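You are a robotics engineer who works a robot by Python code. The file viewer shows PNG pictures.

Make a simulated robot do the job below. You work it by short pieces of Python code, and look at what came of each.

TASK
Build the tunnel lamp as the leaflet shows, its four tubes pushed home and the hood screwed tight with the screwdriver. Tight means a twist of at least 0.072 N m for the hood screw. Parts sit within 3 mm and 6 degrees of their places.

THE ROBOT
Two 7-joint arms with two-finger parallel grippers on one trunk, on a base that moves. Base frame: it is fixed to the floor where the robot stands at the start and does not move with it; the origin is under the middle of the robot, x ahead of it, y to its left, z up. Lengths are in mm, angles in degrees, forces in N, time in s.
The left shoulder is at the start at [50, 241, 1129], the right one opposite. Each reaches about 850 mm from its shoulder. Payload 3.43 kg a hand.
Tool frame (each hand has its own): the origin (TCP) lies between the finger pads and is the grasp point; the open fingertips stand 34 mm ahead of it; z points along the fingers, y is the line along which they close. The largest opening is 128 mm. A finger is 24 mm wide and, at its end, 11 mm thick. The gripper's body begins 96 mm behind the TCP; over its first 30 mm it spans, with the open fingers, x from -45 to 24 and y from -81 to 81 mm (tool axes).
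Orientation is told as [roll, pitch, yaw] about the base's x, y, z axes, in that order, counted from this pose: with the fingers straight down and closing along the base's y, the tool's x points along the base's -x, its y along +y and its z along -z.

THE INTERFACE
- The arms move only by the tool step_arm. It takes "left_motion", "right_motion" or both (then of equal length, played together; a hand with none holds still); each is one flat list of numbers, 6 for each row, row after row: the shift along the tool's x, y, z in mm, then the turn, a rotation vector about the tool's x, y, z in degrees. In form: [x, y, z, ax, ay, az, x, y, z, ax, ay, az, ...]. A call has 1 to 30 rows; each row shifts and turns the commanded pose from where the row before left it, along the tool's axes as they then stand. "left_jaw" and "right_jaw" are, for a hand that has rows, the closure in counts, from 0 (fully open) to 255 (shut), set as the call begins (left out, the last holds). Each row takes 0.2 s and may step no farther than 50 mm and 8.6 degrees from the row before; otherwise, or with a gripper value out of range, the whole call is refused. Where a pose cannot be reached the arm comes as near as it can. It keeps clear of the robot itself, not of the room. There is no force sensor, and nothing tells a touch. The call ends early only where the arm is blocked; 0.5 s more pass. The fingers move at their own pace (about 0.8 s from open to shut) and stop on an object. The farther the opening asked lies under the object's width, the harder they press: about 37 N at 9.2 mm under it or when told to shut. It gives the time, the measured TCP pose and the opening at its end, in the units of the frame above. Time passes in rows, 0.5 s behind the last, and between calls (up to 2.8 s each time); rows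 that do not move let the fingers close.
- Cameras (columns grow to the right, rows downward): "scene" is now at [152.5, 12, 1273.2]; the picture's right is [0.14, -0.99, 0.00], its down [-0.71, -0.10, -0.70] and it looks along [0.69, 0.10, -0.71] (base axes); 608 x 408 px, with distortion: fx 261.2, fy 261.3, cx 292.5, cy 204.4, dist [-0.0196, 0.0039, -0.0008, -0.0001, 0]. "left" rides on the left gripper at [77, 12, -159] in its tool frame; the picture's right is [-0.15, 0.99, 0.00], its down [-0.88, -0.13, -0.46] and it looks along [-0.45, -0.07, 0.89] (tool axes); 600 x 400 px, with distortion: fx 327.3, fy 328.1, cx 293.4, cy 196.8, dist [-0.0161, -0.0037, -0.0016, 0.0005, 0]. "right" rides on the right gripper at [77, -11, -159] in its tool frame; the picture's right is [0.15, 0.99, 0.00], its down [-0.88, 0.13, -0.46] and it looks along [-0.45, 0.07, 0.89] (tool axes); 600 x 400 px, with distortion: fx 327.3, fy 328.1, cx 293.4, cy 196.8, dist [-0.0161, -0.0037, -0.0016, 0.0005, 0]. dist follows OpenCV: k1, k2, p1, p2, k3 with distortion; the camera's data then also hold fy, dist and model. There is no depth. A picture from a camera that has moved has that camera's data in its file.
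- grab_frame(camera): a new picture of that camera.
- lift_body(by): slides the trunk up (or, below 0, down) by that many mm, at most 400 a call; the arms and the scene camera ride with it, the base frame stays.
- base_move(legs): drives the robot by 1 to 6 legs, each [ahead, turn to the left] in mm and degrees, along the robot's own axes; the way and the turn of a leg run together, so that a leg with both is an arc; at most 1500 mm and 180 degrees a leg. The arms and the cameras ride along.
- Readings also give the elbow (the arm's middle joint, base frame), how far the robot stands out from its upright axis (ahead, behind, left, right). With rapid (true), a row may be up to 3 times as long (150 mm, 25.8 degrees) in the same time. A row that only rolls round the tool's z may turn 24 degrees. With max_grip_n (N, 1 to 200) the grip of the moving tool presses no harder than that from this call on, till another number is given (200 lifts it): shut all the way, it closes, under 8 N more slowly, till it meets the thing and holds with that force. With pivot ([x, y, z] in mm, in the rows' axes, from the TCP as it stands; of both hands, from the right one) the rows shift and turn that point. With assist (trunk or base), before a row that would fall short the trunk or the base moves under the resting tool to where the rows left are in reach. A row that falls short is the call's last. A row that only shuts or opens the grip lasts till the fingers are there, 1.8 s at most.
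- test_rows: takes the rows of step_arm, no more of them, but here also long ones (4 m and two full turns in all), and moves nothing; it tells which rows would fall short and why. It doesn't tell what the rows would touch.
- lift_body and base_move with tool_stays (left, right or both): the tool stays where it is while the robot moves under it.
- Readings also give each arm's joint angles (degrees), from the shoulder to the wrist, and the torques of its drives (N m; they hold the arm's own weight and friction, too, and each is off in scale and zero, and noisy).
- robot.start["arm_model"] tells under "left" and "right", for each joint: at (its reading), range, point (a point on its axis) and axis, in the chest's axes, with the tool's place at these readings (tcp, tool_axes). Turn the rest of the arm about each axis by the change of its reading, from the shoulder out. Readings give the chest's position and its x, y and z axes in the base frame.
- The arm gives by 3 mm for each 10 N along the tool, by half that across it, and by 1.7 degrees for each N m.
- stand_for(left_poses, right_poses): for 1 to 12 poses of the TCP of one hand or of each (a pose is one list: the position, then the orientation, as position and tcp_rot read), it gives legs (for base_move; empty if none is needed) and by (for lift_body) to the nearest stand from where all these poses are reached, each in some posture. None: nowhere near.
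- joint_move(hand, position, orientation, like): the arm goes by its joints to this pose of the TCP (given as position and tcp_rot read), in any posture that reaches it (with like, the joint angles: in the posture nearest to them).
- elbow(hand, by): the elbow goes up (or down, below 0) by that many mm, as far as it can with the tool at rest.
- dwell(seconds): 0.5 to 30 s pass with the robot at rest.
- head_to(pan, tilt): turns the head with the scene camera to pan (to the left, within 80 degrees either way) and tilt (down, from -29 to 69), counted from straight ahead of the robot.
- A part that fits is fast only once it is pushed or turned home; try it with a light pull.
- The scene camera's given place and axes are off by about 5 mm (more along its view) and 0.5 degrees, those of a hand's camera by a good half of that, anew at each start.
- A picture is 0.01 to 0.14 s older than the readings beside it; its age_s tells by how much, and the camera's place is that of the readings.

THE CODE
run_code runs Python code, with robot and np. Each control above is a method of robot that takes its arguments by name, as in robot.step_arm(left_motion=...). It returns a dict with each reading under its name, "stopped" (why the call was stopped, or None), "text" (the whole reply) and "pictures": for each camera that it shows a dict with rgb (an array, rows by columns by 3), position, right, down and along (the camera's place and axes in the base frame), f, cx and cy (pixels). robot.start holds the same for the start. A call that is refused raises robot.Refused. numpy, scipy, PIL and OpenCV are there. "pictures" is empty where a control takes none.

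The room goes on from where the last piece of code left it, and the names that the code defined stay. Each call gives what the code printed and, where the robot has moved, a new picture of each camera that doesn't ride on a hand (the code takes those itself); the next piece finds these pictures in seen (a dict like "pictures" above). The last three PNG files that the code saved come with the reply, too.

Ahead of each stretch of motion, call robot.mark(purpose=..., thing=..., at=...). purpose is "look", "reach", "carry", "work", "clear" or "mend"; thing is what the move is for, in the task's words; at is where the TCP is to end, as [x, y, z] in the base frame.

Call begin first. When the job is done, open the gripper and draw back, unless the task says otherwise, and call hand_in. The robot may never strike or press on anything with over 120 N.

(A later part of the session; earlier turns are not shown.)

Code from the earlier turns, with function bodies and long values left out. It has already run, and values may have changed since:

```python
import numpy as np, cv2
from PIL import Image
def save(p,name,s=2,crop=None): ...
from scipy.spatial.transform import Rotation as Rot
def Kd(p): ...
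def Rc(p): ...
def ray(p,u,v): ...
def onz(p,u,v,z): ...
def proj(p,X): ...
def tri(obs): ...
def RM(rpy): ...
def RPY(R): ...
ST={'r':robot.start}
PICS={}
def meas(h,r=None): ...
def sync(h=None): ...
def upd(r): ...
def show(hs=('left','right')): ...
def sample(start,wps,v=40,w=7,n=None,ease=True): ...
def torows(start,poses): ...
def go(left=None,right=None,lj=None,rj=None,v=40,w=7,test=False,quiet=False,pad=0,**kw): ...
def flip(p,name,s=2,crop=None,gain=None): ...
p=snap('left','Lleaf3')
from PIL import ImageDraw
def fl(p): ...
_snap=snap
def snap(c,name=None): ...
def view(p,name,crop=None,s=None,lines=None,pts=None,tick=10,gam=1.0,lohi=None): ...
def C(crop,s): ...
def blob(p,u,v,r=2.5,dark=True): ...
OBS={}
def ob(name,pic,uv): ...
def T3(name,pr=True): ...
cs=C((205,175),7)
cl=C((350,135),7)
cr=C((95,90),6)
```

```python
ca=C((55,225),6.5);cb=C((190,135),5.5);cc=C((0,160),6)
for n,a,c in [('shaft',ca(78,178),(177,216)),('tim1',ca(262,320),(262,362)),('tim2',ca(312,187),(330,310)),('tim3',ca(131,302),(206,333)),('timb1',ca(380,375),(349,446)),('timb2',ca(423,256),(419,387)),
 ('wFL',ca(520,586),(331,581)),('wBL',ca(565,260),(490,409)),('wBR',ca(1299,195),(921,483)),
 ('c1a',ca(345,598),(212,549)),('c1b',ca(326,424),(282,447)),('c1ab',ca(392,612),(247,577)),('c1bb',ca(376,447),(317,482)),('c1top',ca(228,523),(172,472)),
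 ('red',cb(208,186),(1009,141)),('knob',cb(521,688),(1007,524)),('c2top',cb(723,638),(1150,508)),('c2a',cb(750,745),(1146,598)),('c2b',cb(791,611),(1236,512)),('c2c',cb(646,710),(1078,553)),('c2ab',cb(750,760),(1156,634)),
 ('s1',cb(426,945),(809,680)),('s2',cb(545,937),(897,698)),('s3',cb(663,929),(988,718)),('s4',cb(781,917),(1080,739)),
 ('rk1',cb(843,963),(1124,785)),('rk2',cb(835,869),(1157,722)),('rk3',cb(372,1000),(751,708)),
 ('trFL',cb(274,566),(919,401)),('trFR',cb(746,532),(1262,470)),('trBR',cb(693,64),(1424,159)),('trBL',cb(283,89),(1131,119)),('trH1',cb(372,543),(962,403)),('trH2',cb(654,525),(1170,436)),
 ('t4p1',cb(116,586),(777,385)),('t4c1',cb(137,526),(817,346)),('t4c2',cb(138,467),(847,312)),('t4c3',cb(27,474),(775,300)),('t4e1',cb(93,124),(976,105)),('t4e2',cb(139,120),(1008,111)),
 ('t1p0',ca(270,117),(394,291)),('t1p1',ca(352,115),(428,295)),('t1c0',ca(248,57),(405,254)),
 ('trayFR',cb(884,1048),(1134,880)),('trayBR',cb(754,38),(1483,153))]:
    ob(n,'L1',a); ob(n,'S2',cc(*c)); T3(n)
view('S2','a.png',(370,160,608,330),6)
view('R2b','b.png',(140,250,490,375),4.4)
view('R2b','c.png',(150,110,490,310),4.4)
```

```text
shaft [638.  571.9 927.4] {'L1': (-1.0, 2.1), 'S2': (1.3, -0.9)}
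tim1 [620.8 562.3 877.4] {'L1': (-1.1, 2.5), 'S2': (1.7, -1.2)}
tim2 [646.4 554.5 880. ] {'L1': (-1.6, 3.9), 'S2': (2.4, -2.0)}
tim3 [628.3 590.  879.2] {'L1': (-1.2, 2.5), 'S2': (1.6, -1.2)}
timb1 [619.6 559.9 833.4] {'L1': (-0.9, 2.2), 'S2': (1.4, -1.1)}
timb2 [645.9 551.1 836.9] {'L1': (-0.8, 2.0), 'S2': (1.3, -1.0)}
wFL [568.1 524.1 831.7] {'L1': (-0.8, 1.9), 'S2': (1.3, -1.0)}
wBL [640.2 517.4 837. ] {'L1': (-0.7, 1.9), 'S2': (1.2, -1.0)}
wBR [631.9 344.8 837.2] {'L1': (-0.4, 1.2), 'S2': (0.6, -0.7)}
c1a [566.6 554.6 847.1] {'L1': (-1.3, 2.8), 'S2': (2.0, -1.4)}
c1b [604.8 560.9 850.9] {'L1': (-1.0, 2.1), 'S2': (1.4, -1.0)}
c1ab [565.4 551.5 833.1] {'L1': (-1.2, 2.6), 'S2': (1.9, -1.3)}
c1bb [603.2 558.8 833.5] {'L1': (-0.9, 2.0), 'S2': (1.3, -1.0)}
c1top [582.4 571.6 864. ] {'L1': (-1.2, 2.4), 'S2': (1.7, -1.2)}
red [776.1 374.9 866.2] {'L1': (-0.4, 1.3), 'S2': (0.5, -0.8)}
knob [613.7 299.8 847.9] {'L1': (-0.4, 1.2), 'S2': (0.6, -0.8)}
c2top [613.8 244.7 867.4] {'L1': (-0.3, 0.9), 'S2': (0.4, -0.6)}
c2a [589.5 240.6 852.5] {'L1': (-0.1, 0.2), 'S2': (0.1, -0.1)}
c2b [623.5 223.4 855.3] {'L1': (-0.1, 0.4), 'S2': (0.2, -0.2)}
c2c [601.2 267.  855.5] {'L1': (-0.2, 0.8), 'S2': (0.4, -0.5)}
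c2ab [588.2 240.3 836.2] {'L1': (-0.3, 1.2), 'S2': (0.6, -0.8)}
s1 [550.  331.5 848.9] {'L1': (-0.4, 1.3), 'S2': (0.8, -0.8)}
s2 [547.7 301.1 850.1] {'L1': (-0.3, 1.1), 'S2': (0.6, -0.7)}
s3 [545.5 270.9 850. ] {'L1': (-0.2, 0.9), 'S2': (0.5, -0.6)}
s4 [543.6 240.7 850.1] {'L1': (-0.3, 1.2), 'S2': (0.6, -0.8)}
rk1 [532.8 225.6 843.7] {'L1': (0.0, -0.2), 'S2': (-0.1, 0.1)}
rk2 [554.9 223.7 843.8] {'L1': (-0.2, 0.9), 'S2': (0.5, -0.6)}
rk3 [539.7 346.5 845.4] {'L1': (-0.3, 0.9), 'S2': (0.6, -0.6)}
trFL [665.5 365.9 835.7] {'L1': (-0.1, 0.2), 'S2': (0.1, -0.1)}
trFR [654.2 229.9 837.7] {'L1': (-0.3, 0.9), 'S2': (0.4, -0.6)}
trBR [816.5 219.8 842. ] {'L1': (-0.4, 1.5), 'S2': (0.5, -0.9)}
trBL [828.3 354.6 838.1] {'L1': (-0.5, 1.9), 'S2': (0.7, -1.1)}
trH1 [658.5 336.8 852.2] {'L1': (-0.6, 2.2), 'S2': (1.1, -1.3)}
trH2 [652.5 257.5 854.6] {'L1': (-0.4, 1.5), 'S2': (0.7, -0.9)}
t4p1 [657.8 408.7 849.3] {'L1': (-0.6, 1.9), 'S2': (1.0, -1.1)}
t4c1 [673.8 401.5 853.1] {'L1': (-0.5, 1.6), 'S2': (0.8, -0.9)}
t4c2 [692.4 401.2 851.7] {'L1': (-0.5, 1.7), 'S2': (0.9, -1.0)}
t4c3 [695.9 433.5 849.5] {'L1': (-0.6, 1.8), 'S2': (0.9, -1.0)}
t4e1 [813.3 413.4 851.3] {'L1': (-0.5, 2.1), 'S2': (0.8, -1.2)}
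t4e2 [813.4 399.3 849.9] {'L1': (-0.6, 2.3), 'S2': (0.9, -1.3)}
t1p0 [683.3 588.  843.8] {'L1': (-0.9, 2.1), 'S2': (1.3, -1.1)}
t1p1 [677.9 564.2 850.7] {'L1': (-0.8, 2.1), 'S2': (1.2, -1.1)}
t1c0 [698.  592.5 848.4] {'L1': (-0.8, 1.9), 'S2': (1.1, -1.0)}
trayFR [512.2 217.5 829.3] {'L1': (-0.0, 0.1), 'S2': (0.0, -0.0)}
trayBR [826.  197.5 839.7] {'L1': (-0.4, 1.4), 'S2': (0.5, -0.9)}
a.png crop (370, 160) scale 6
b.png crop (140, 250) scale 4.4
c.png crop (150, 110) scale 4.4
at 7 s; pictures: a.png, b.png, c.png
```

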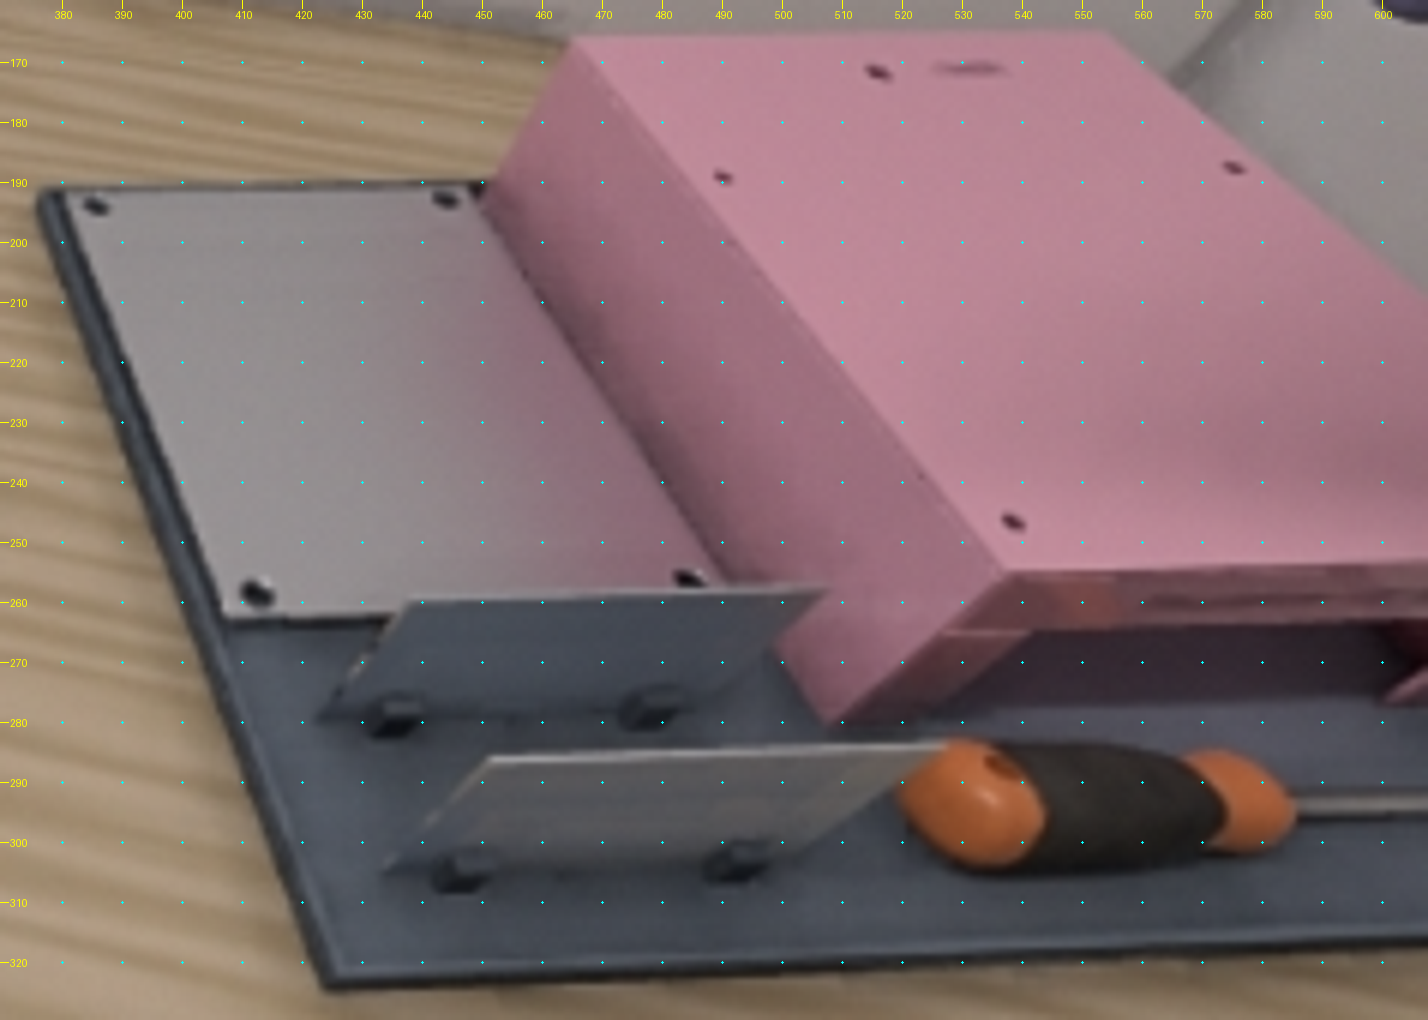

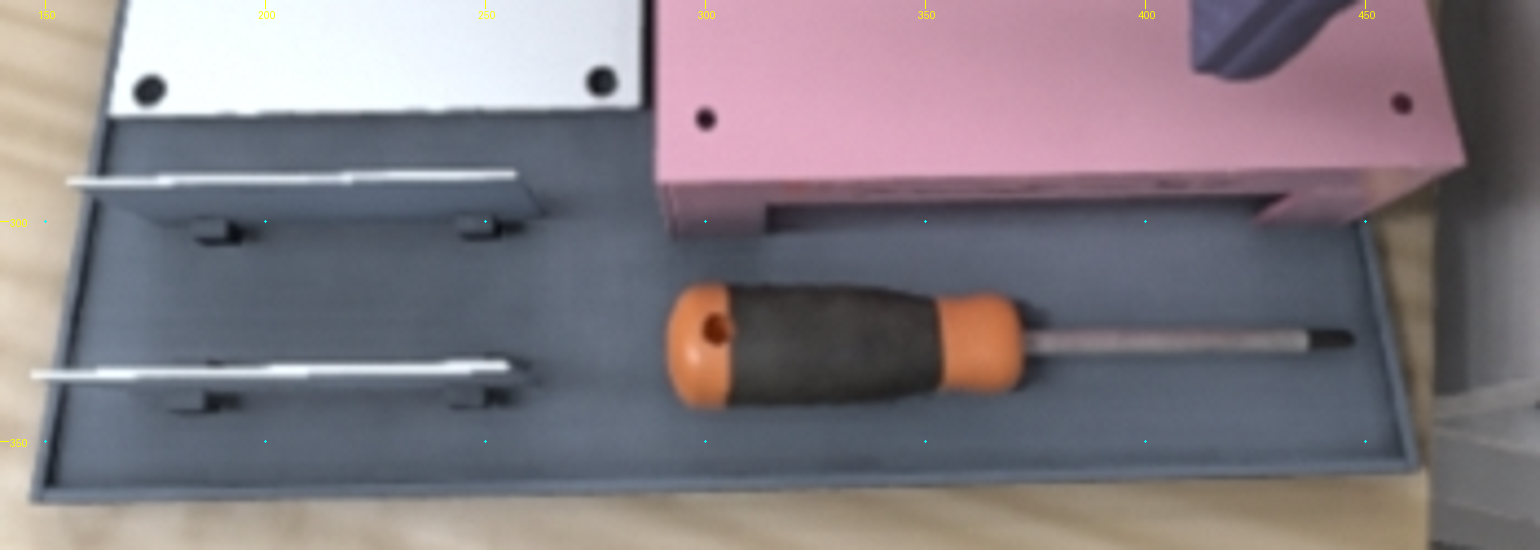

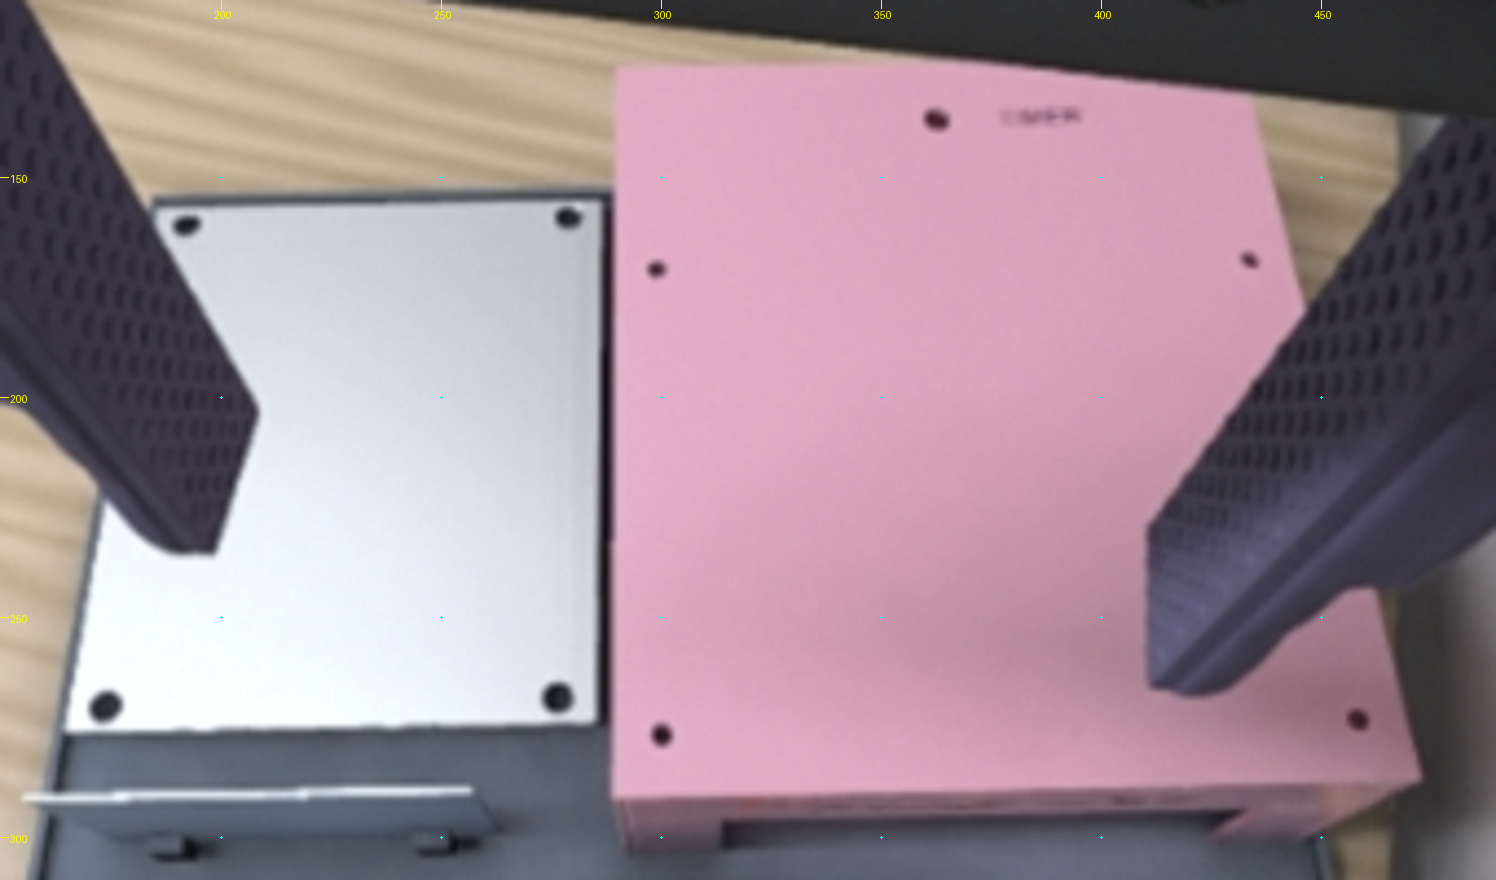

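```python
ca=C((370,160),6);cb=C((140,250),4.4);cc=C((150,110),4.4)
for n,a,c in [('hFL',(1013,521),(661,735)),('hBL',(722,177),(656,269)),('hBR',(1233,167),(1249,260)),('hT',(878,72),(936,120)),('mBL',(96,206),(187,225)),('mBR',(445,200),(568,218)),('mFL',(257,593),(105,706))]:
    ob(n,'S2',blob('S2',*ca(*a),r=3.2)); ob(n,'R2b',blob('R2b',*cc(*c),r=4.5))
ob('mFL','R1',blob('R1',818/2,377/2,r=4.5)); ob('mFL','L1',blob('L1',1131/2,394/2,r=4)); ob('hFL','R1',blob('R1',1181/2,356/2,r=3.2))
for n,a,c in [('hcFL',(1008,572),cc(612,797)),('hcBL',(573,37),cc(615,68)),('hbFL',(830,725),cb(672,238)),('m1L',(410,602),cb(67,182)),('m1R',(833,590),cb(517,174)),('m2L',(489,760),cb(32,375)),('tray2FL',(325,985),cb(31,499)),('tray2BL',(40,190),cc(153,200)),('lint',(1030,632),cb(765,204))]:
    ob(n,'S2',ca(*a)); ob(n,'R2b',c)
ob('tray2FL','R1',(815/2,555/2))
for n in ['hFL','hBL','hBR','hT','mBL','mBR','mFL','hcFL','hcBL','hbFL','m1L','m1R','m2L','tray2FL','tray2BL','lint']: T3(n)
for k in ['L1','Lleaf1','Lleaf2','Lleaf3','R1','R2','R2b']:
    p=PICS[k]; t,R=p['tcp']; print(k,np.round(R.T@(p['position']-t),2).tolist(),np.round(Rot.from_matrix(R.T@Rc(p)).as_rotvec(degrees=True),2).tolist())
for k in ['S0','S1','S2']: print(k,PICS[k]['position'],np.round(PICS[k]['along'],4).tolist())
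```

```text
hFL [ 655.2 -358.2  920.2] {'S2': (3.5, 1.0), 'R2b': (-0.6, -2.1), 'R1': (-3.5, 0.4)}
hBL [ 802.2 -333.3  913.4] {'S2': (0.3, 0.5), 'R2b': (-0.2, -0.8)}
hBR [ 839.  -522.2  908.4] {'S2': (0.8, 1.0), 'R2b': (-0.6, -1.6)}
hT [ 878.2 -417.7  909.5] {'S2': (0.2, 0.4), 'R2b': (-0.2, -0.7)}
mBL [ 839.9 -143.   840.3] {'S2': (-0.0, -0.1), 'R2b': (0.0, 0.1)}
mBR [ 867.4 -286.7  838.4] {'S2': (0.2, 0.4), 'R2b': (-0.2, -0.5)}
mFL [ 654.9 -176.2  847.2] {'S2': (1.7, 0.2), 'R2b': (-0.4, -1.2), 'R1': (-1.3, 0.8), 'L1': (-0.5, 0.1)}
hcFL [ 637.9 -347.4  917.4] {'S2': (1.4, 1.6), 'R2b': (-0.8, -2.4)}
hcBL [ 879.9 -306.8  913.1] {'S2': (0.0, 0.1), 'R2b': (-0.0, -0.1)}
hbFL [ 638.  -348.6  833.9] {'S2': (1.2, 1.5), 'R2b': (-0.7, -2.0)}
m1L [ 614.5 -189.1  906.6] {'S2': (0.5, 0.9), 'R2b': (-0.4, -1.2)}
m1R [ 636.2 -308.8  904.1] {'S2': (1.0, 1.2), 'R2b': (-0.6, -1.8)}
m2L [ 567.2 -197.6  908.1] {'S2': (1.1, 1.6), 'R2b': (-0.6, -2.2)}
tray2FL [ 535.9 -177.7  837.6] {'S2': (1.7, 0.9), 'R2b': (-0.0, -1.5), 'R1': (-1.5, 0.2)}
tray2BL [ 852.8 -123.4  834.5] {'S2': (0.0, -0.0), 'R2b': (0.0, 0.0)}
lint [ 642.9 -376.3  885.2] {'S2': (1.6, 1.7), 'R2b': (-0.9, -2.5)}
L1 [76.3, 10.51, -159.32] [22.35, -19.18, -79.93]
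Lleaf1 [77.53, 10.85, -157.2] [22.32, -19.19, -80.01]
Lleaf2 [78.12, 11.13, -158.51] [22.17, -19.35, -80.0]
Lleaf3 [75.38, 10.24, -157.34] [22.29, -19.36, -79.93]
R1 [78.54, -11.03, -160.0] [19.94, -23.18, -96.16]
R2 [78.22, -12.73, -159.46] [19.99, -23.25, -96.33]
R2b [78.04, -12.53, -159.5] [19.99, -23.18, -96.35]
S0 [ 152.5   12.  1273.2] [0.6934, 0.1013, -0.7134]
S1 [ 351.6   12.4 1273.1] [0.6929, 0.1024, -0.7137]
S2 [ 351.7   12.4 1272.4] [0.6933, 0.1024, -0.7133]
at 7 s; pictures: none, as the robot has not moved
```

```python
for k in ['L1','Lleaf1','Lleaf2','Lleaf3','R1','R2','R2b']:
    p=PICS[k]; t,R=p['cmd']; print(k,np.round(R.T@(p['position']-t),2).tolist(),np.round(Rot.from_matrix(R.T@Rc(p)).as_rotvec(degrees=True),2).tolist())
for i in range(3):
    r=robot.grab_frame(camera='left'); print(r.keys() if i==0 else '',r['pictures']['left']['position'].tolist(),r['pictures']['left']['along'].tolist())
from scipy.optimize import least_squares
for k in PICS:
    PICS[k].setdefault('cam',{'S':'scene','L':'left','R':'right'}[k[0]])
def raw(p):
    if 'raw' not in p: p['raw']=(np.array(p['position'],float),Rot.from_matrix(Rc(p)).as_matrix())
    return p['raw']
MOUNT={c:np.zeros(6) for c in ['scene','left','right']}
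def setpose(p,d=None,m=None):
    t,R=raw(p); m=MOUNT[p['cam']] if m is None else m
    t=t+R@m[:3]; R=R@Rot.from_rotvec(m[3:],degrees=True).as_matrix()
    if d is not None: t=t+d[:3]; R=Rot.from_rotvec(d[3:],degrees=True).as_matrix()@R
    p['position']=t; p['right'],p['down'],p['along']=R.T; return p
def BA(names=None,sp=.4,sr=.06,px=.4,pr=True):
    names=[n for n in (names or OBS) if len(OBS[n])>1]
    pics=sorted({k for n in names for k in OBS[n]}); cams=list(MOUNT)
    X0=np.array([T3(n,False) for n in names])
    idx={k:[i for i,n in enumerate(names) if k in OBS[n]] for k in pics}
    UV={k:np.array([OBS[names[i]][k] for i in idx[k]]) for k in pics}
    def f(x):
        M=x[:18].reshape(3,6); D=x[18:18+6*len(pics)].reshape(-1,6); X=x[18+6*len(pics):].reshape(-1,3); res=[]
        for j,k in enumerate(pics):
            p=setpose(PICS[k],D[j],M[cams.index(PICS[k]['cam'])]); e=((proj(p,X[idx[k]])-UV[k])/px).ravel()
            res.append(np.sign(e)*np.sqrt(2*(np.sqrt(1+e*e)-1)))
        res.append((M/np.array([[4,4,5,.4,.4,.4],[2,2,3,.25,.25,.25],[2,2,3,.25,.25,.25]])).ravel()); res.append((D/np.array([sp]*3+[sr]*3)).ravel())
        return np.concatenate(res)
    s=least_squares(f,np.r_[np.concatenate([MOUNT[c] for c in cams]),np.zeros(6*len(pics)),X0.ravel()],x_scale='jac',max_nfev=40)
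    f(s.x); M=s.x[:18].reshape(3,6)
    for c,m in zip(cams,M): MOUNT[c]=m.copy()
    for k in PICS:
        if k not in pics: setpose(PICS[k])
    if pr:
        cov=np.sqrt(np.diag(np.linalg.inv(s.jac.T@s.jac)))[:18].reshape(3,6)
        for c,sd in zip(cams,cov): print(c,np.round(MOUNT[c],2).tolist(),np.round(sd,2).tolist())
        print('cost',s.cost,len(s.fun)-len(s.x)); print({k:np.round(d,2).tolist() for k,d in zip(pics,s.x[18:18+6*len(pics)].reshape(-1,6))})
    return dict(zip(names,s.x[18+6*len(pics):].reshape(-1,3)))
XW=BA()
for n in XW: T3(n)
```

```text
L1 [76.3, 10.51, -159.32] [22.35, -19.18, -79.93]
Lleaf1 [76.1, 10.0, -156.65] [22.11, -19.11, -80.19]
Lleaf2 [78.25, 10.09, -157.84] [22.41, -19.45, -80.13]
Lleaf3 [75.55, 10.47, -158.29] [22.52, -19.02, -79.93]
R1 [78.54, -11.03, -160.0] [19.94, -23.18, -96.16]
R2 [81.8, -10.9, -161.1] [19.88, -23.22, -96.54]
R2b [82.0, -10.4, -161.2] [19.96, -23.23, -96.54]
dict_keys(['stopped', 'text', 'taken', 'pictures']) [702.8, 250.2, 1097.2] [0.8482, -0.116, -0.5167]
 [702.8, 250.2, 1097.2] [0.8482, -0.116, -0.5167]
 [702.8, 250.2, 1097.2] [0.8482, -0.116, -0.5167]
scene [-3.86, -0.4, -4.28, 0.23, 0.63, 0.3] [1.77, 1.88, 2.02, 0.2, 0.17, 0.13]
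left [1.41, -0.47, -0.48, -0.09, -0.1, -0.12] [1.66, 1.59, 2.13, 0.18, 0.17, 0.13]
right [-0.46, -0.01, 2.45, 0.03, 0.07, 0.19] [1.61, 1.57, 2.1, 0.19, 0.14, 0.12]
cost 42.61924712586338 93
{'L1': [0.0, -0.06, 0.02, 0.0, 0.0, 0.01], 'R1': [-0.13, -0.01, -0.07, -0.02, 0.02, 0.02], 'R2b': [0.15, 0.03, 0.03, 0.02, -0.03, -0.04], 'S2': [-0.02, 0.04, 0.02, -0.0, -0.01, -0.01]}
pFL [582.1 170.5 923.8] {'S2': (-0.1, -0.1), 'L1': (0.0, -0.1), 'R1': (0.1, 0.3)}
pFR [544.2  -9.5 923.9] {'S2': (0.1, 0.0), 'L1': (-0.0, 0.1), 'R1': (-0.0, -0.2)}
pBL [722.6 140.8 924.2] {'S2': (-0.0, 0.0), 'L1': (0.0, -0.1)}
pBR [684.7 -39.  923.9] {'S2': (0.2, -0.0), 'L1': (-0.2, 0.0), 'R1': (-0.2, -0.0), 'R2b': (-0.0, 0.0)}
cFL [570.3 185.7 839.9] {'S2': (0.0, 0.2), 'L1': (0.0, -0.3), 'R1': (-0.2, 0.1)}
cFR [526.9 -19.2 839.3] {'S2': (-0.2, -0.1), 'L1': (0.2, 0.5), 'R1': (0.5, 0.0), 'R2b': (-0.0, -0.5)}
cBR [762.9 -68.1 836.3] {'S2': (0.1, 0.2), 'R1': (0.0, 0.0), 'R2b': (-0.1, -0.3)}
cBL [803.4 136.  838.8] {'L1': (0.0, 0.1), 'R2b': (-0.0, -0.1)}
shaft [637.4 566.8 932.9] {'L1': (0.2, -0.3), 'S2': (-0.2, 0.1)}
tim1 [620.6 557.5 883.3] {'L1': (-0.1, 0.3), 'S2': (0.2, -0.1)}
tim2 [646.4 550.6 884.8] {'L1': (-0.8, 1.7), 'S2': (1.1, -0.8)}
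tim3 [628.  584.8 885.1] {'L1': (-0.0, 0.1), 'S2': (0.0, -0.0)}
timb1 [619.4 555.1 839.6] {'L1': (0.0, -0.0), 'S2': (-0.0, 0.0)}
timb2 [645.7 546.7 842.5] {'L1': (0.1, -0.1), 'S2': (-0.1, 0.1)}
wFL [568.  519.2 838.7] {'L1': (0.0, -0.1), 'S2': (-0.1, 0.1)}
wBL [640.  513.5 842.5] {'L1': (0.0, -0.1), 'S2': (-0.1, 0.1)}
wBR [631.5 342.9 842. ] {'L1': (0.0, -0.1), 'S2': (-0.1, 0.1)}
c1a [566.6 549.3 854. ] {'L1': (-0.3, 0.6), 'S2': (0.5, -0.3)}
c1b [604.6 555.8 857.3] {'L1': (0.0, -0.1), 'S2': (-0.1, 0.0)}
c1ab [565.4 546.3 840.1] {'L1': (-0.2, 0.4), 'S2': (0.3, -0.2)}
c1bb [603.  553.7 840.1] {'L1': (0.1, -0.2), 'S2': (-0.1, 0.1)}
c1top [582.2 566.  870.8] {'L1': (-0.1, 0.1), 'S2': (0.1, -0.1)}
red [776.8 373.3 868.7] {'L1': (0.1, -0.4), 'S2': (-0.2, 0.2)}
knob [613.3 298.3 852.6] {'L1': (-0.0, 0.1), 'S2': (0.0, -0.1)}
c2top [613.4 243.7 871.6] {'L1': (0.0, -0.1), 'S2': (-0.0, 0.0)}
c2a [589.  239.6 857. ] {'L1': (0.2, -0.7), 'S2': (-0.4, 0.5)}
c2b [623.1 222.6 859.2] {'L1': (0.2, -0.6), 'S2': (-0.3, 0.4)}
c2c [600.8 265.9 860.1] {'L1': (0.1, -0.3), 'S2': (-0.1, 0.2)}
c2ab [587.8 239.4 840.6] {'L1': (-0.1, 0.3), 'S2': (0.2, -0.2)}
s1 [549.7 329.6 854.7] {'L1': (-0.0, 0.2), 'S2': (0.1, -0.1)}
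s2 [547.3 299.5 855.7] {'L1': (-0.0, 0.1), 'S2': (0.0, -0.0)}
s3 [545.1 269.7 855.4] {'L1': (-0.0, 0.0), 'S2': (0.0, -0.0)}
s4 [543.2 239.9 855.1] {'L1': (-0.1, 0.4), 'S2': (0.2, -0.3)}
rk1 [532.4 224.9 848.9] {'L1': (0.2, -0.9), 'S2': (-0.5, 0.6)}
rk2 [554.5 223.  848.5] {'L1': (-0.1, 0.2), 'S2': (0.1, -0.1)}
rk3 [539.4 344.3 851.5] {'L1': (0.1, -0.3), 'S2': (-0.2, 0.2)}
trFL [665.1 363.8 840.3] {'L1': (0.4, -1.2), 'S2': (-0.7, 0.7)}
trFR [654.  228.9 841.1] {'L1': (0.1, -0.2), 'S2': (-0.1, 0.1)}
trBR [818.6 218.5 842.6] {'L1': (-0.0, 0.0), 'S2': (0.0, -0.0)}
trBL [830.4 353.4 839.1] {'L1': (-0.0, 0.1), 'S2': (0.1, -0.1)}
trH1 [658.3 335.1 856.2] {'L1': (-0.3, 0.8), 'S2': (0.4, -0.5)}
trH2 [652.3 256.4 858.3] {'L1': (-0.1, 0.3), 'S2': (0.2, -0.2)}
t4p1 [657.5 406.3 853.9] {'L1': (-0.1, 0.3), 'S2': (0.2, -0.2)}
t4c1 [673.5 399.2 857.5] {'L1': (0.0, -0.0), 'S2': (-0.0, 0.0)}
t4c2 [692.4 399.1 855.6] {'L1': (-0.0, 0.1), 'S2': (0.0, -0.0)}
t4c3 [695.9 431.1 853.6] {'L1': (-0.0, 0.0), 'S2': (0.0, -0.0)}
t4e1 [815.1 412.1 852.9] {'L1': (-0.1, 0.2), 'S2': (0.1, -0.1)}
t4e2 [815.3 398.  851.4] {'L1': (-0.1, 0.4), 'S2': (0.2, -0.2)}
t1p0 [683.4 583.7 848.7] {'L1': (0.1, -0.2), 'S2': (-0.1, 0.1)}
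t1p1 [677.9 560.1 855.7] {'L1': (0.1, -0.1), 'S2': (-0.1, 0.1)}
t1c0 [698.  588.4 853.1] {'L1': (0.2, -0.4), 'S2': (-0.2, 0.2)}
trayFR [511.8 216.8 834.7] {'L1': (0.1, -0.5), 'S2': (-0.3, 0.4)}
trayBR [828.4 196.2 840. ] {'L1': (0.0, -0.1), 'S2': (-0.0, 0.0)}
hFL [ 653.6 -358.8  922.1] {'S2': (-0.0, 0.2), 'R2b': (-0.1, -0.1), 'R1': (0.2, -0.2)}
hBL [ 796.5 -335.1  921.5] {'S2': (-0.0, -0.0), 'R2b': (0.0, 0.0)}
hBR [ 826.7 -517.5  921.6] {'S2': (0.0, 0.0), 'R2b': (-0.0, -0.0)}
hT [ 867.6 -417.2  920.7] {'S2': (-0.0, -0.0), 'R2b': (0.0, 0.1)}
mBL [ 837.9 -147.   845.8] {'S2': (-0.1, -0.2), 'R2b': (0.1, 0.2)}
mBR [ 861.5 -289.5  847.1] {'S2': (0.0, 0.0), 'R2b': (-0.0, -0.1)}
mFL [ 655.5 -177.4  847.3] {'S2': (0.1, -0.0), 'R2b': (-0.1, -0.1), 'R1': (0.0, 0.1), 'L1': (-0.1, 0.1)}
hcFL [ 635.6 -348.8  922.5] {'S2': (0.0, 0.0), 'R2b': (-0.0, -0.1)}
hcBL [ 872.7 -309.3  921.7] {'S2': (-0.0, -0.1), 'R2b': (0.1, 0.2)}
hbFL [ 636.  -349.8  839. ] {'S2': (-0.0, -0.0), 'R2b': (0.0, 0.0)}
m1L [ 614.8 -191.4  908.6] {'S2': (-0.1, -0.1), 'R2b': (0.1, 0.2)}
m1R [ 634.5 -310.6  908.5] {'S2': (-0.1, -0.2), 'R2b': (0.1, 0.3)}
m2L [ 567.6 -199.4  909.4] {'S2': (0.1, 0.2), 'R2b': (-0.1, -0.3)}
tray2FL [ 536.4 -178.2  837.1] {'S2': (0.1, -0.3), 'R2b': (0.2, 0.4), 'R1': (-0.4, 0.0)}
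tray2BL [ 850.9 -127.5  839.9] {'S2': (-0.0, -0.1), 'R2b': (0.0, 0.1)}
lint [ 640.3 -377.2  890.8] {'S2': (0.1, 0.1), 'R2b': (-0.0, -0.1)}
at 7 s; pictures: none, as the robot has not moved
```

```python
def Rz(a): return Rot.from_euler('z',a,degrees=True).as_matrix()
def fitB(X):
    c=np.mean([X[n] for n in ['pFL','pFR','pBL','pBR']],0)
    d1=X['pBL']+X['pBR']-X['pFL']-X['pFR']; d2=X['pFL']+X['pBL']-X['pFR']-X['pBR']
    yaw=np.degrees(np.arctan2(d1[1]-d2[0],d1[0]+d2[1])); print('B',c,round(yaw,2),np.linalg.norm(d1)/2,np.linalg.norm(d2)/2)
    return np.array([c[0],c[1],0]),yaw
Bo,Byaw=fitB(XW)
def B2W(x): return np.array(x,float)@Rz(Byaw).T+Bo
def W2B(x): return (np.array(x,float)-Bo)@Rz(Byaw)
def ortho(p,name,z,xr,yr,s=6,F=None,gam=1.,tick=10,lines=None,lohi=None):
    # top view: up = +x, left = +y (in frame F)
    if isinstance(p,str): p=PICS[p]
    F=F or (lambda x:x)
    H,Wd=int((xr[1]-xr[0])*s),int((yr[1]-yr[0])*s)
    xx=xr[1]-(np.arange(H))/s; yy=yr[1]-(np.arange(Wd))/s
    G=np.stack(list(np.meshgrid(xx,yy,indexing='ij'))+[np.full((H,Wd),float(z))],-1).reshape(-1,3)
    uv=fproj(p,F(G)).reshape(H,Wd,2).astype(np.float32)
    a=cv2.remap(p['rgb'],uv[...,0],uv[...,1],cv2.INTER_CUBIC).astype(float)
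    if lohi: a=np.clip((a-lohi[0])/(lohi[1]-lohi[0]),0,1)*255
    im=Image.fromarray((255*(a/255)**gam).astype(np.uint8)); d=ImageDraw.Draw(im)
    for x in np.arange(np.ceil(xr[0]/tick)*tick,xr[1],tick):
        V=(xr[1]-x)*s; d.text((2,V-5),'%g'%x,fill=(255,0,0))
        for y in np.arange(np.ceil(yr[0]/tick)*tick,yr[1],tick):
            U=(yr[1]-y)*s; d.ellipse([U-1,V-1,U+1,V+1],fill=(0,200,255))
    for y in np.arange(np.ceil(yr[0]/tick)*tick,yr[1],tick): d.text(((yr[1]-y)*s-8,2),'%g'%y,fill=(255,0,0))
    for ln in lines or []: d.line([((yr[1]-q[1])*s,(xr[1]-q[0])*s) for q in ln],fill=(255,0,0))
    if name: im.save(name)
    return im
def fproj(p,X):
    Xc=(np.atleast_2d(X)-p['position'])@Rc(p); x=Xc[:,0]/Xc[:,2]; y=Xc[:,1]/Xc[:,2]; k1,k2,p1,p2,k3=p['dist']; r2=x*x+y*y
    g=1+k1*r2+k2*r2*r2
    return np.c_[p['f']*(x*g+2*p1*x*y+p2*(r2+2*x*x))+p['cx'],p['fy']*(y*g+p1*(r2+2*y*y)+2*p2*x*y)+p['cy']]
proj=lambda p,X: fproj(p,np.array(X,float))
def stack(ims,name,horiz=False):
    if horiz:
        o=Image.new('RGB',(sum(i.width for i in ims),max(i.height for i in ims))); x=0
        for i in ims: o.paste(i,(x,0)); x+=i.width
    else:
        o=Image.new('RGB',(max(i.width for i in ims),sum(i.height for i in ims))); y=0
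        for i in ims: o.paste(i,(0,y)); y+=i.height
    o.save(name)
stack([ortho(k,None,843,(85,165),(-110,110),6,B2W,1.6) for k in ['S2','R2b']],'a.png')
stack([ortho('L1',None,857,(580,640),(215,275),10),ortho('S2',None,857,(580,640),(215,275),10)],'b.png',True)
print([(n,W2B(XW[n])) for n in ['cFL','cFR','cBL','cBR']])
```

```text
B [633.4  65.7 924. ] -11.9 143.59998479376614 183.94236892713127
[('cFL', array([-86.5, 104.4, 839.8])), ('cFR', array([ -86.7, -104.9,  839.2])), ('cBL', array([151.9, 103.8, 838.8])), ('cBR', array([ 154.4, -104.2,  836.2]))]
at 7 s; pictures: a.png, b.png
```

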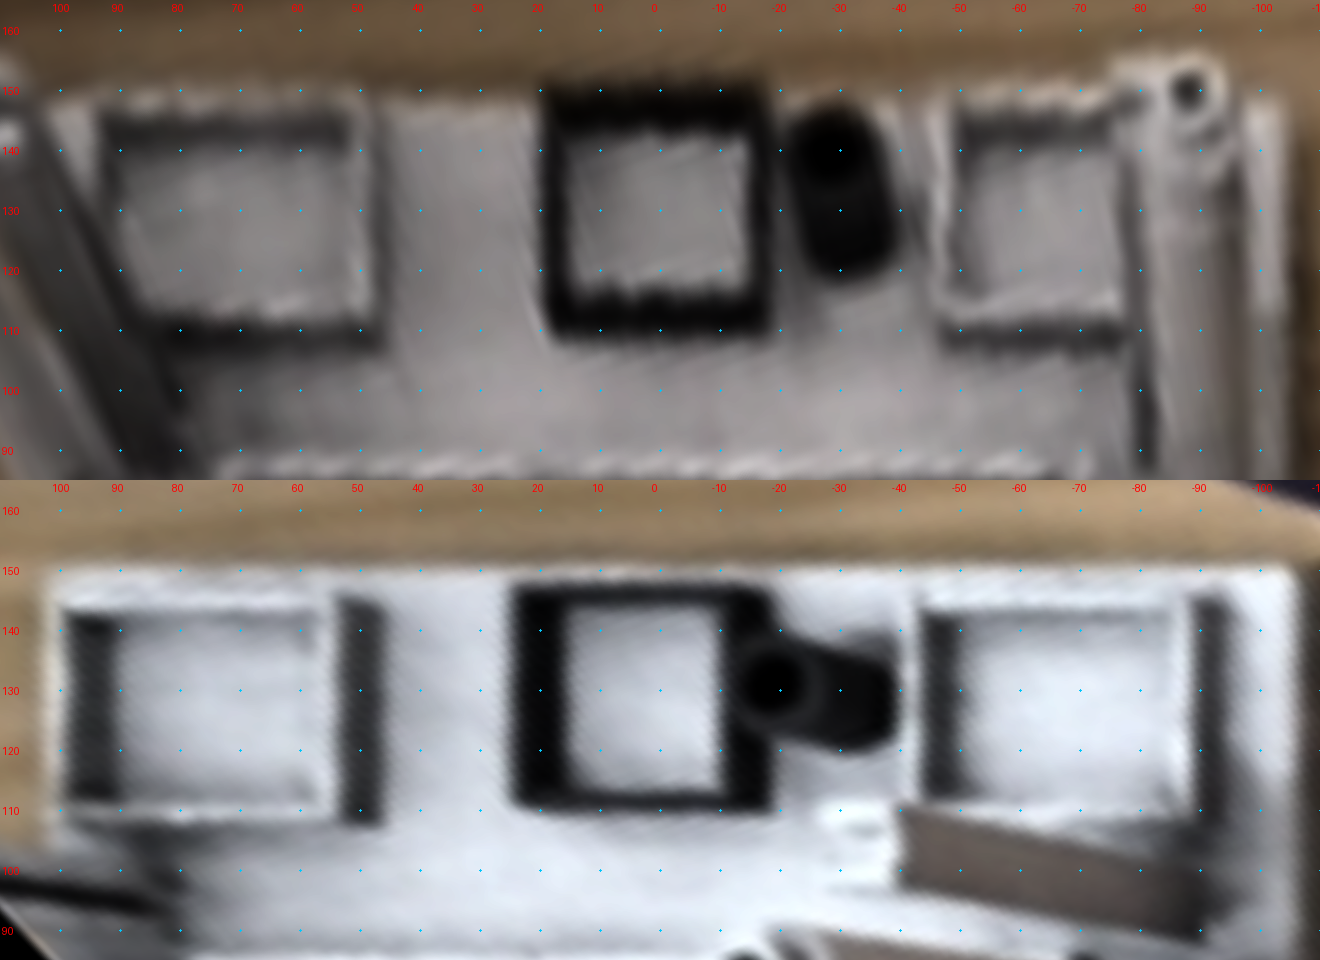

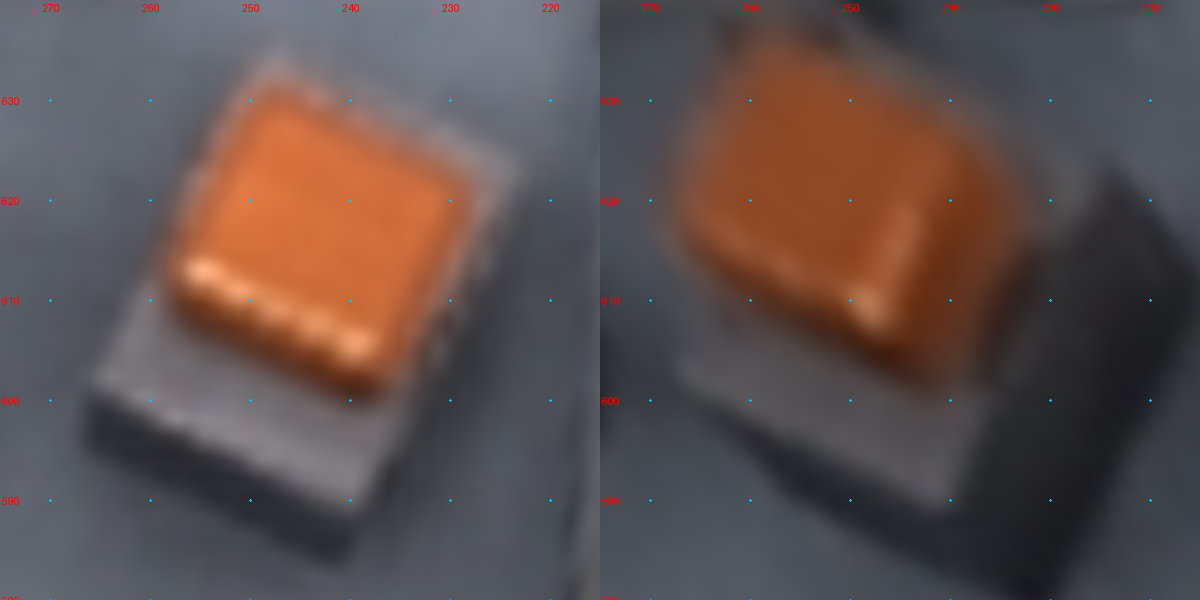

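```python
NOM={}
for h,ks in (('left',['L1','Lleaf1','Lleaf2','Lleaf3']),('right',['R1','R2','R2b'])):
    Rm=Rot.from_matrix([PICS[k]['tcp'][1].T@raw(PICS[k])[1] for k in ks]).mean().as_matrix()
    NOM[h]=(np.array([77,11 if h=='left' else -11.5,-158.5]),Rm)
HE={}
def he_from_mount():
    for h in NOM:
        t,R=NOM[h]; m=MOUNT[h]; HE[h]=(t+R@m[:3],R@Rot.from_rotvec(m[3:],degrees=True).as_matrix())
he_from_mount()
def toolcam(p):
    if isinstance(p,str): p=PICS[p]
    q=dict(p); t,R=HE[p['cam']]; q['position']=t; q['right'],q['down'],q['along']=R.T; return q
def fingers(w): return [np.array([[12,s*w/2,-80],[12,s*w/2,34],[-12,s*w/2,34],[-12,s*w/2,-80]]) for s in (1,-1)]+[np.array([[12,s*w/2,34],[12,s*(w/2+11),34]]) for s in (1,-1)]
a=view(toolcam('L1'),None,(130,190,220,280),7,fingers(128.1),gam=.6); b=view(toolcam('L1'),None,(385,170,475,260),7,fingers(128.1),gam=.6)
stack([a,b],'a.png',True)
a=view(toolcam('R1'),None,(135,165,225,255),7,fingers(127.9),gam=.6); b=view(toolcam('R2b'),None,(390,195,480,285),7,fingers(127.9),gam=.6)
stack([a,b],'b.png',True)
view(toolcam('Lleaf1'),'c.png',(0,60,600,300),2.5,fingers(128.1),gam=.6)
```

```text
c.png crop (0, 60) scale 2.5
at 7 s; pictures: a.png, b.png, c.png
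```

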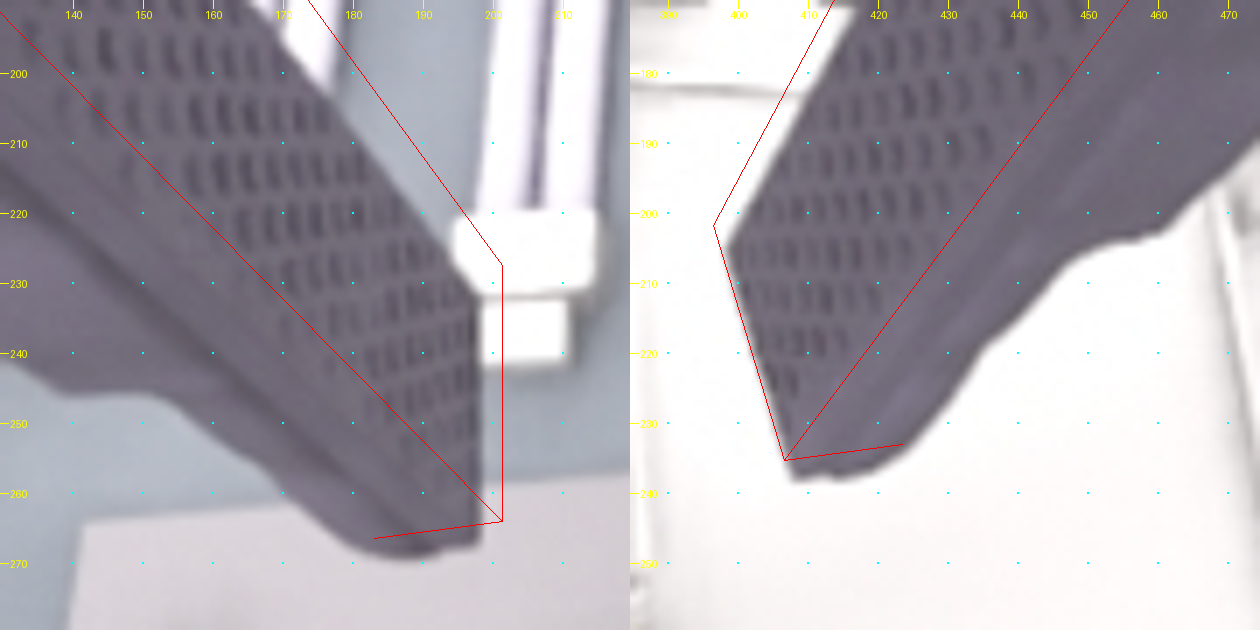

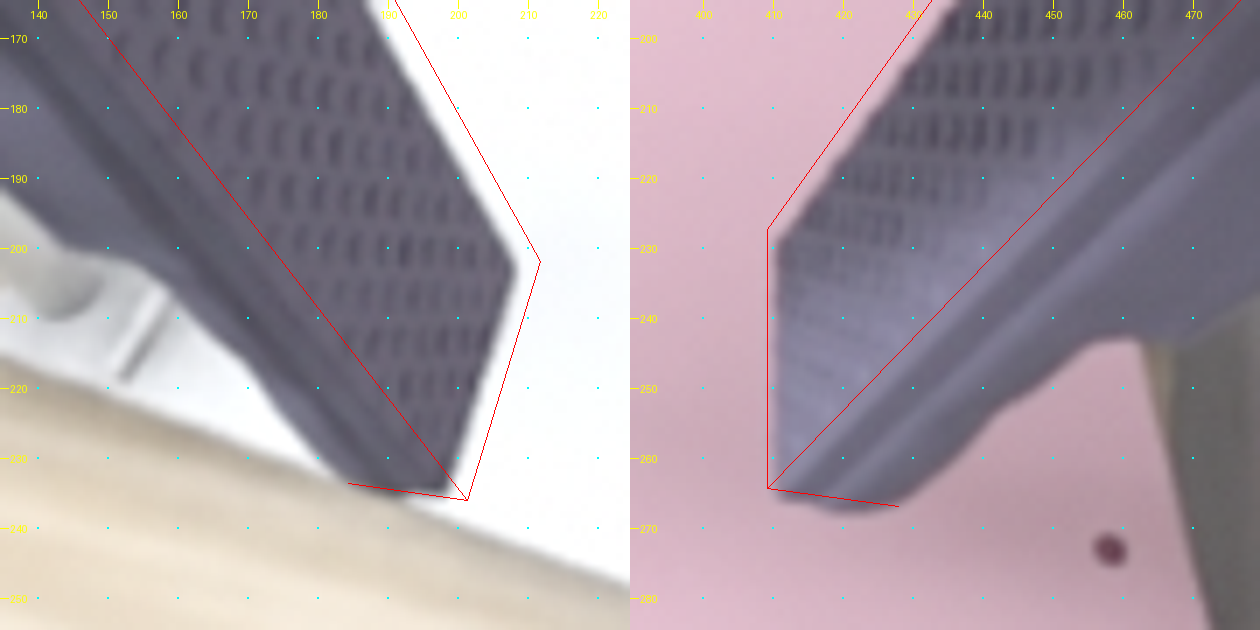

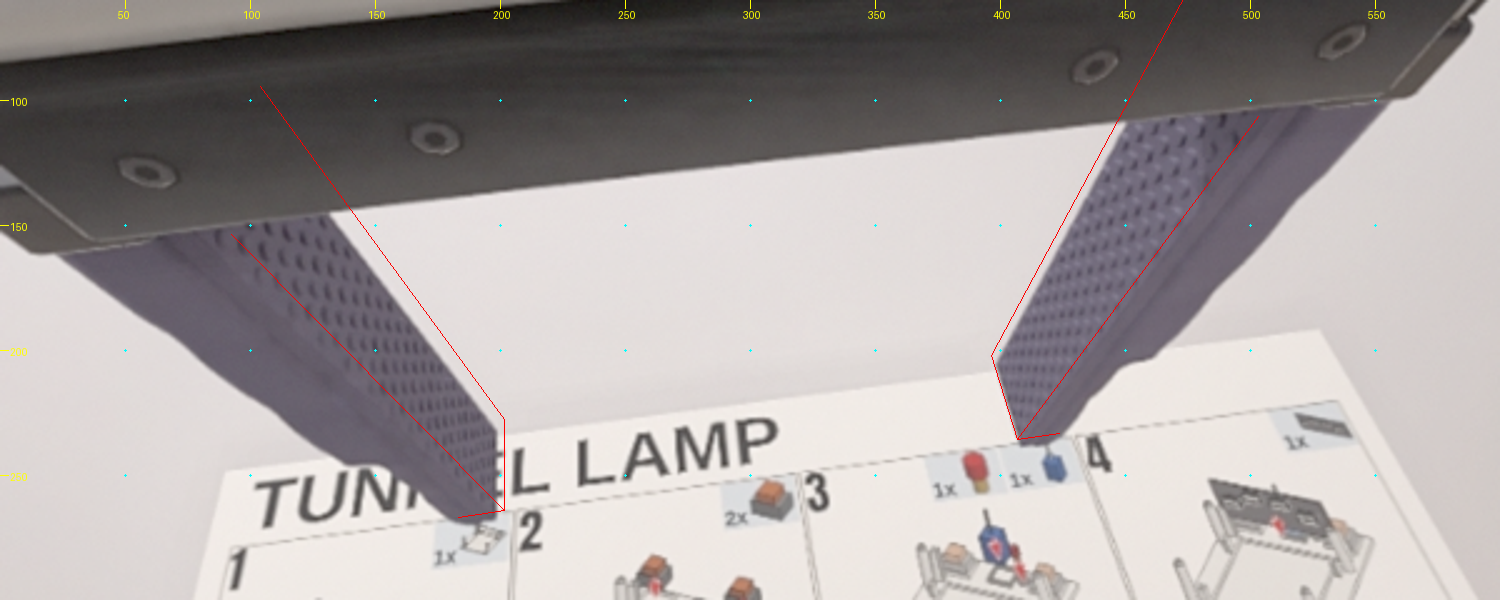

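```python
def J(w): return int(round(np.clip((128-w)/128*255,0,255)))
robot.mark(purpose='reach',thing='first choke',at=[612,244,883])
W=dict(left=[([700,240,975],[0,-10,35]),([612,244,935],[0,0,66])])
go(**W,test=True); go(**W,lj=J(62))
p=snap('left','La1'); view(p,'a.png')
view(toolcam(p),'b.png',(220,190,390,310),7,fingers(p['w']),gam=.8)
```

```text
13 every row is in reach
left pos [611.  242.8 936. ] rot [ 0.1  0.1 65.8] w 61.7 | meas-cmd [-1.  -1.2  1. ] [-0.1  0.1 -0.2] 
   q [-46.1, 134.5, 43.5, 113.9, -66.5, 68.6, -62.6] tau [8.94, 3.5, 5.08, -2.55, -0.08, -0.03, 0.14]
t 10.3 stopped None chest [199.1, 0.1, 1127.5]
a.png crop (0, 0) scale 2.333
b.png crop (220, 190) scale 7
at 10 s; pictures: scene, a.png, b.png
```

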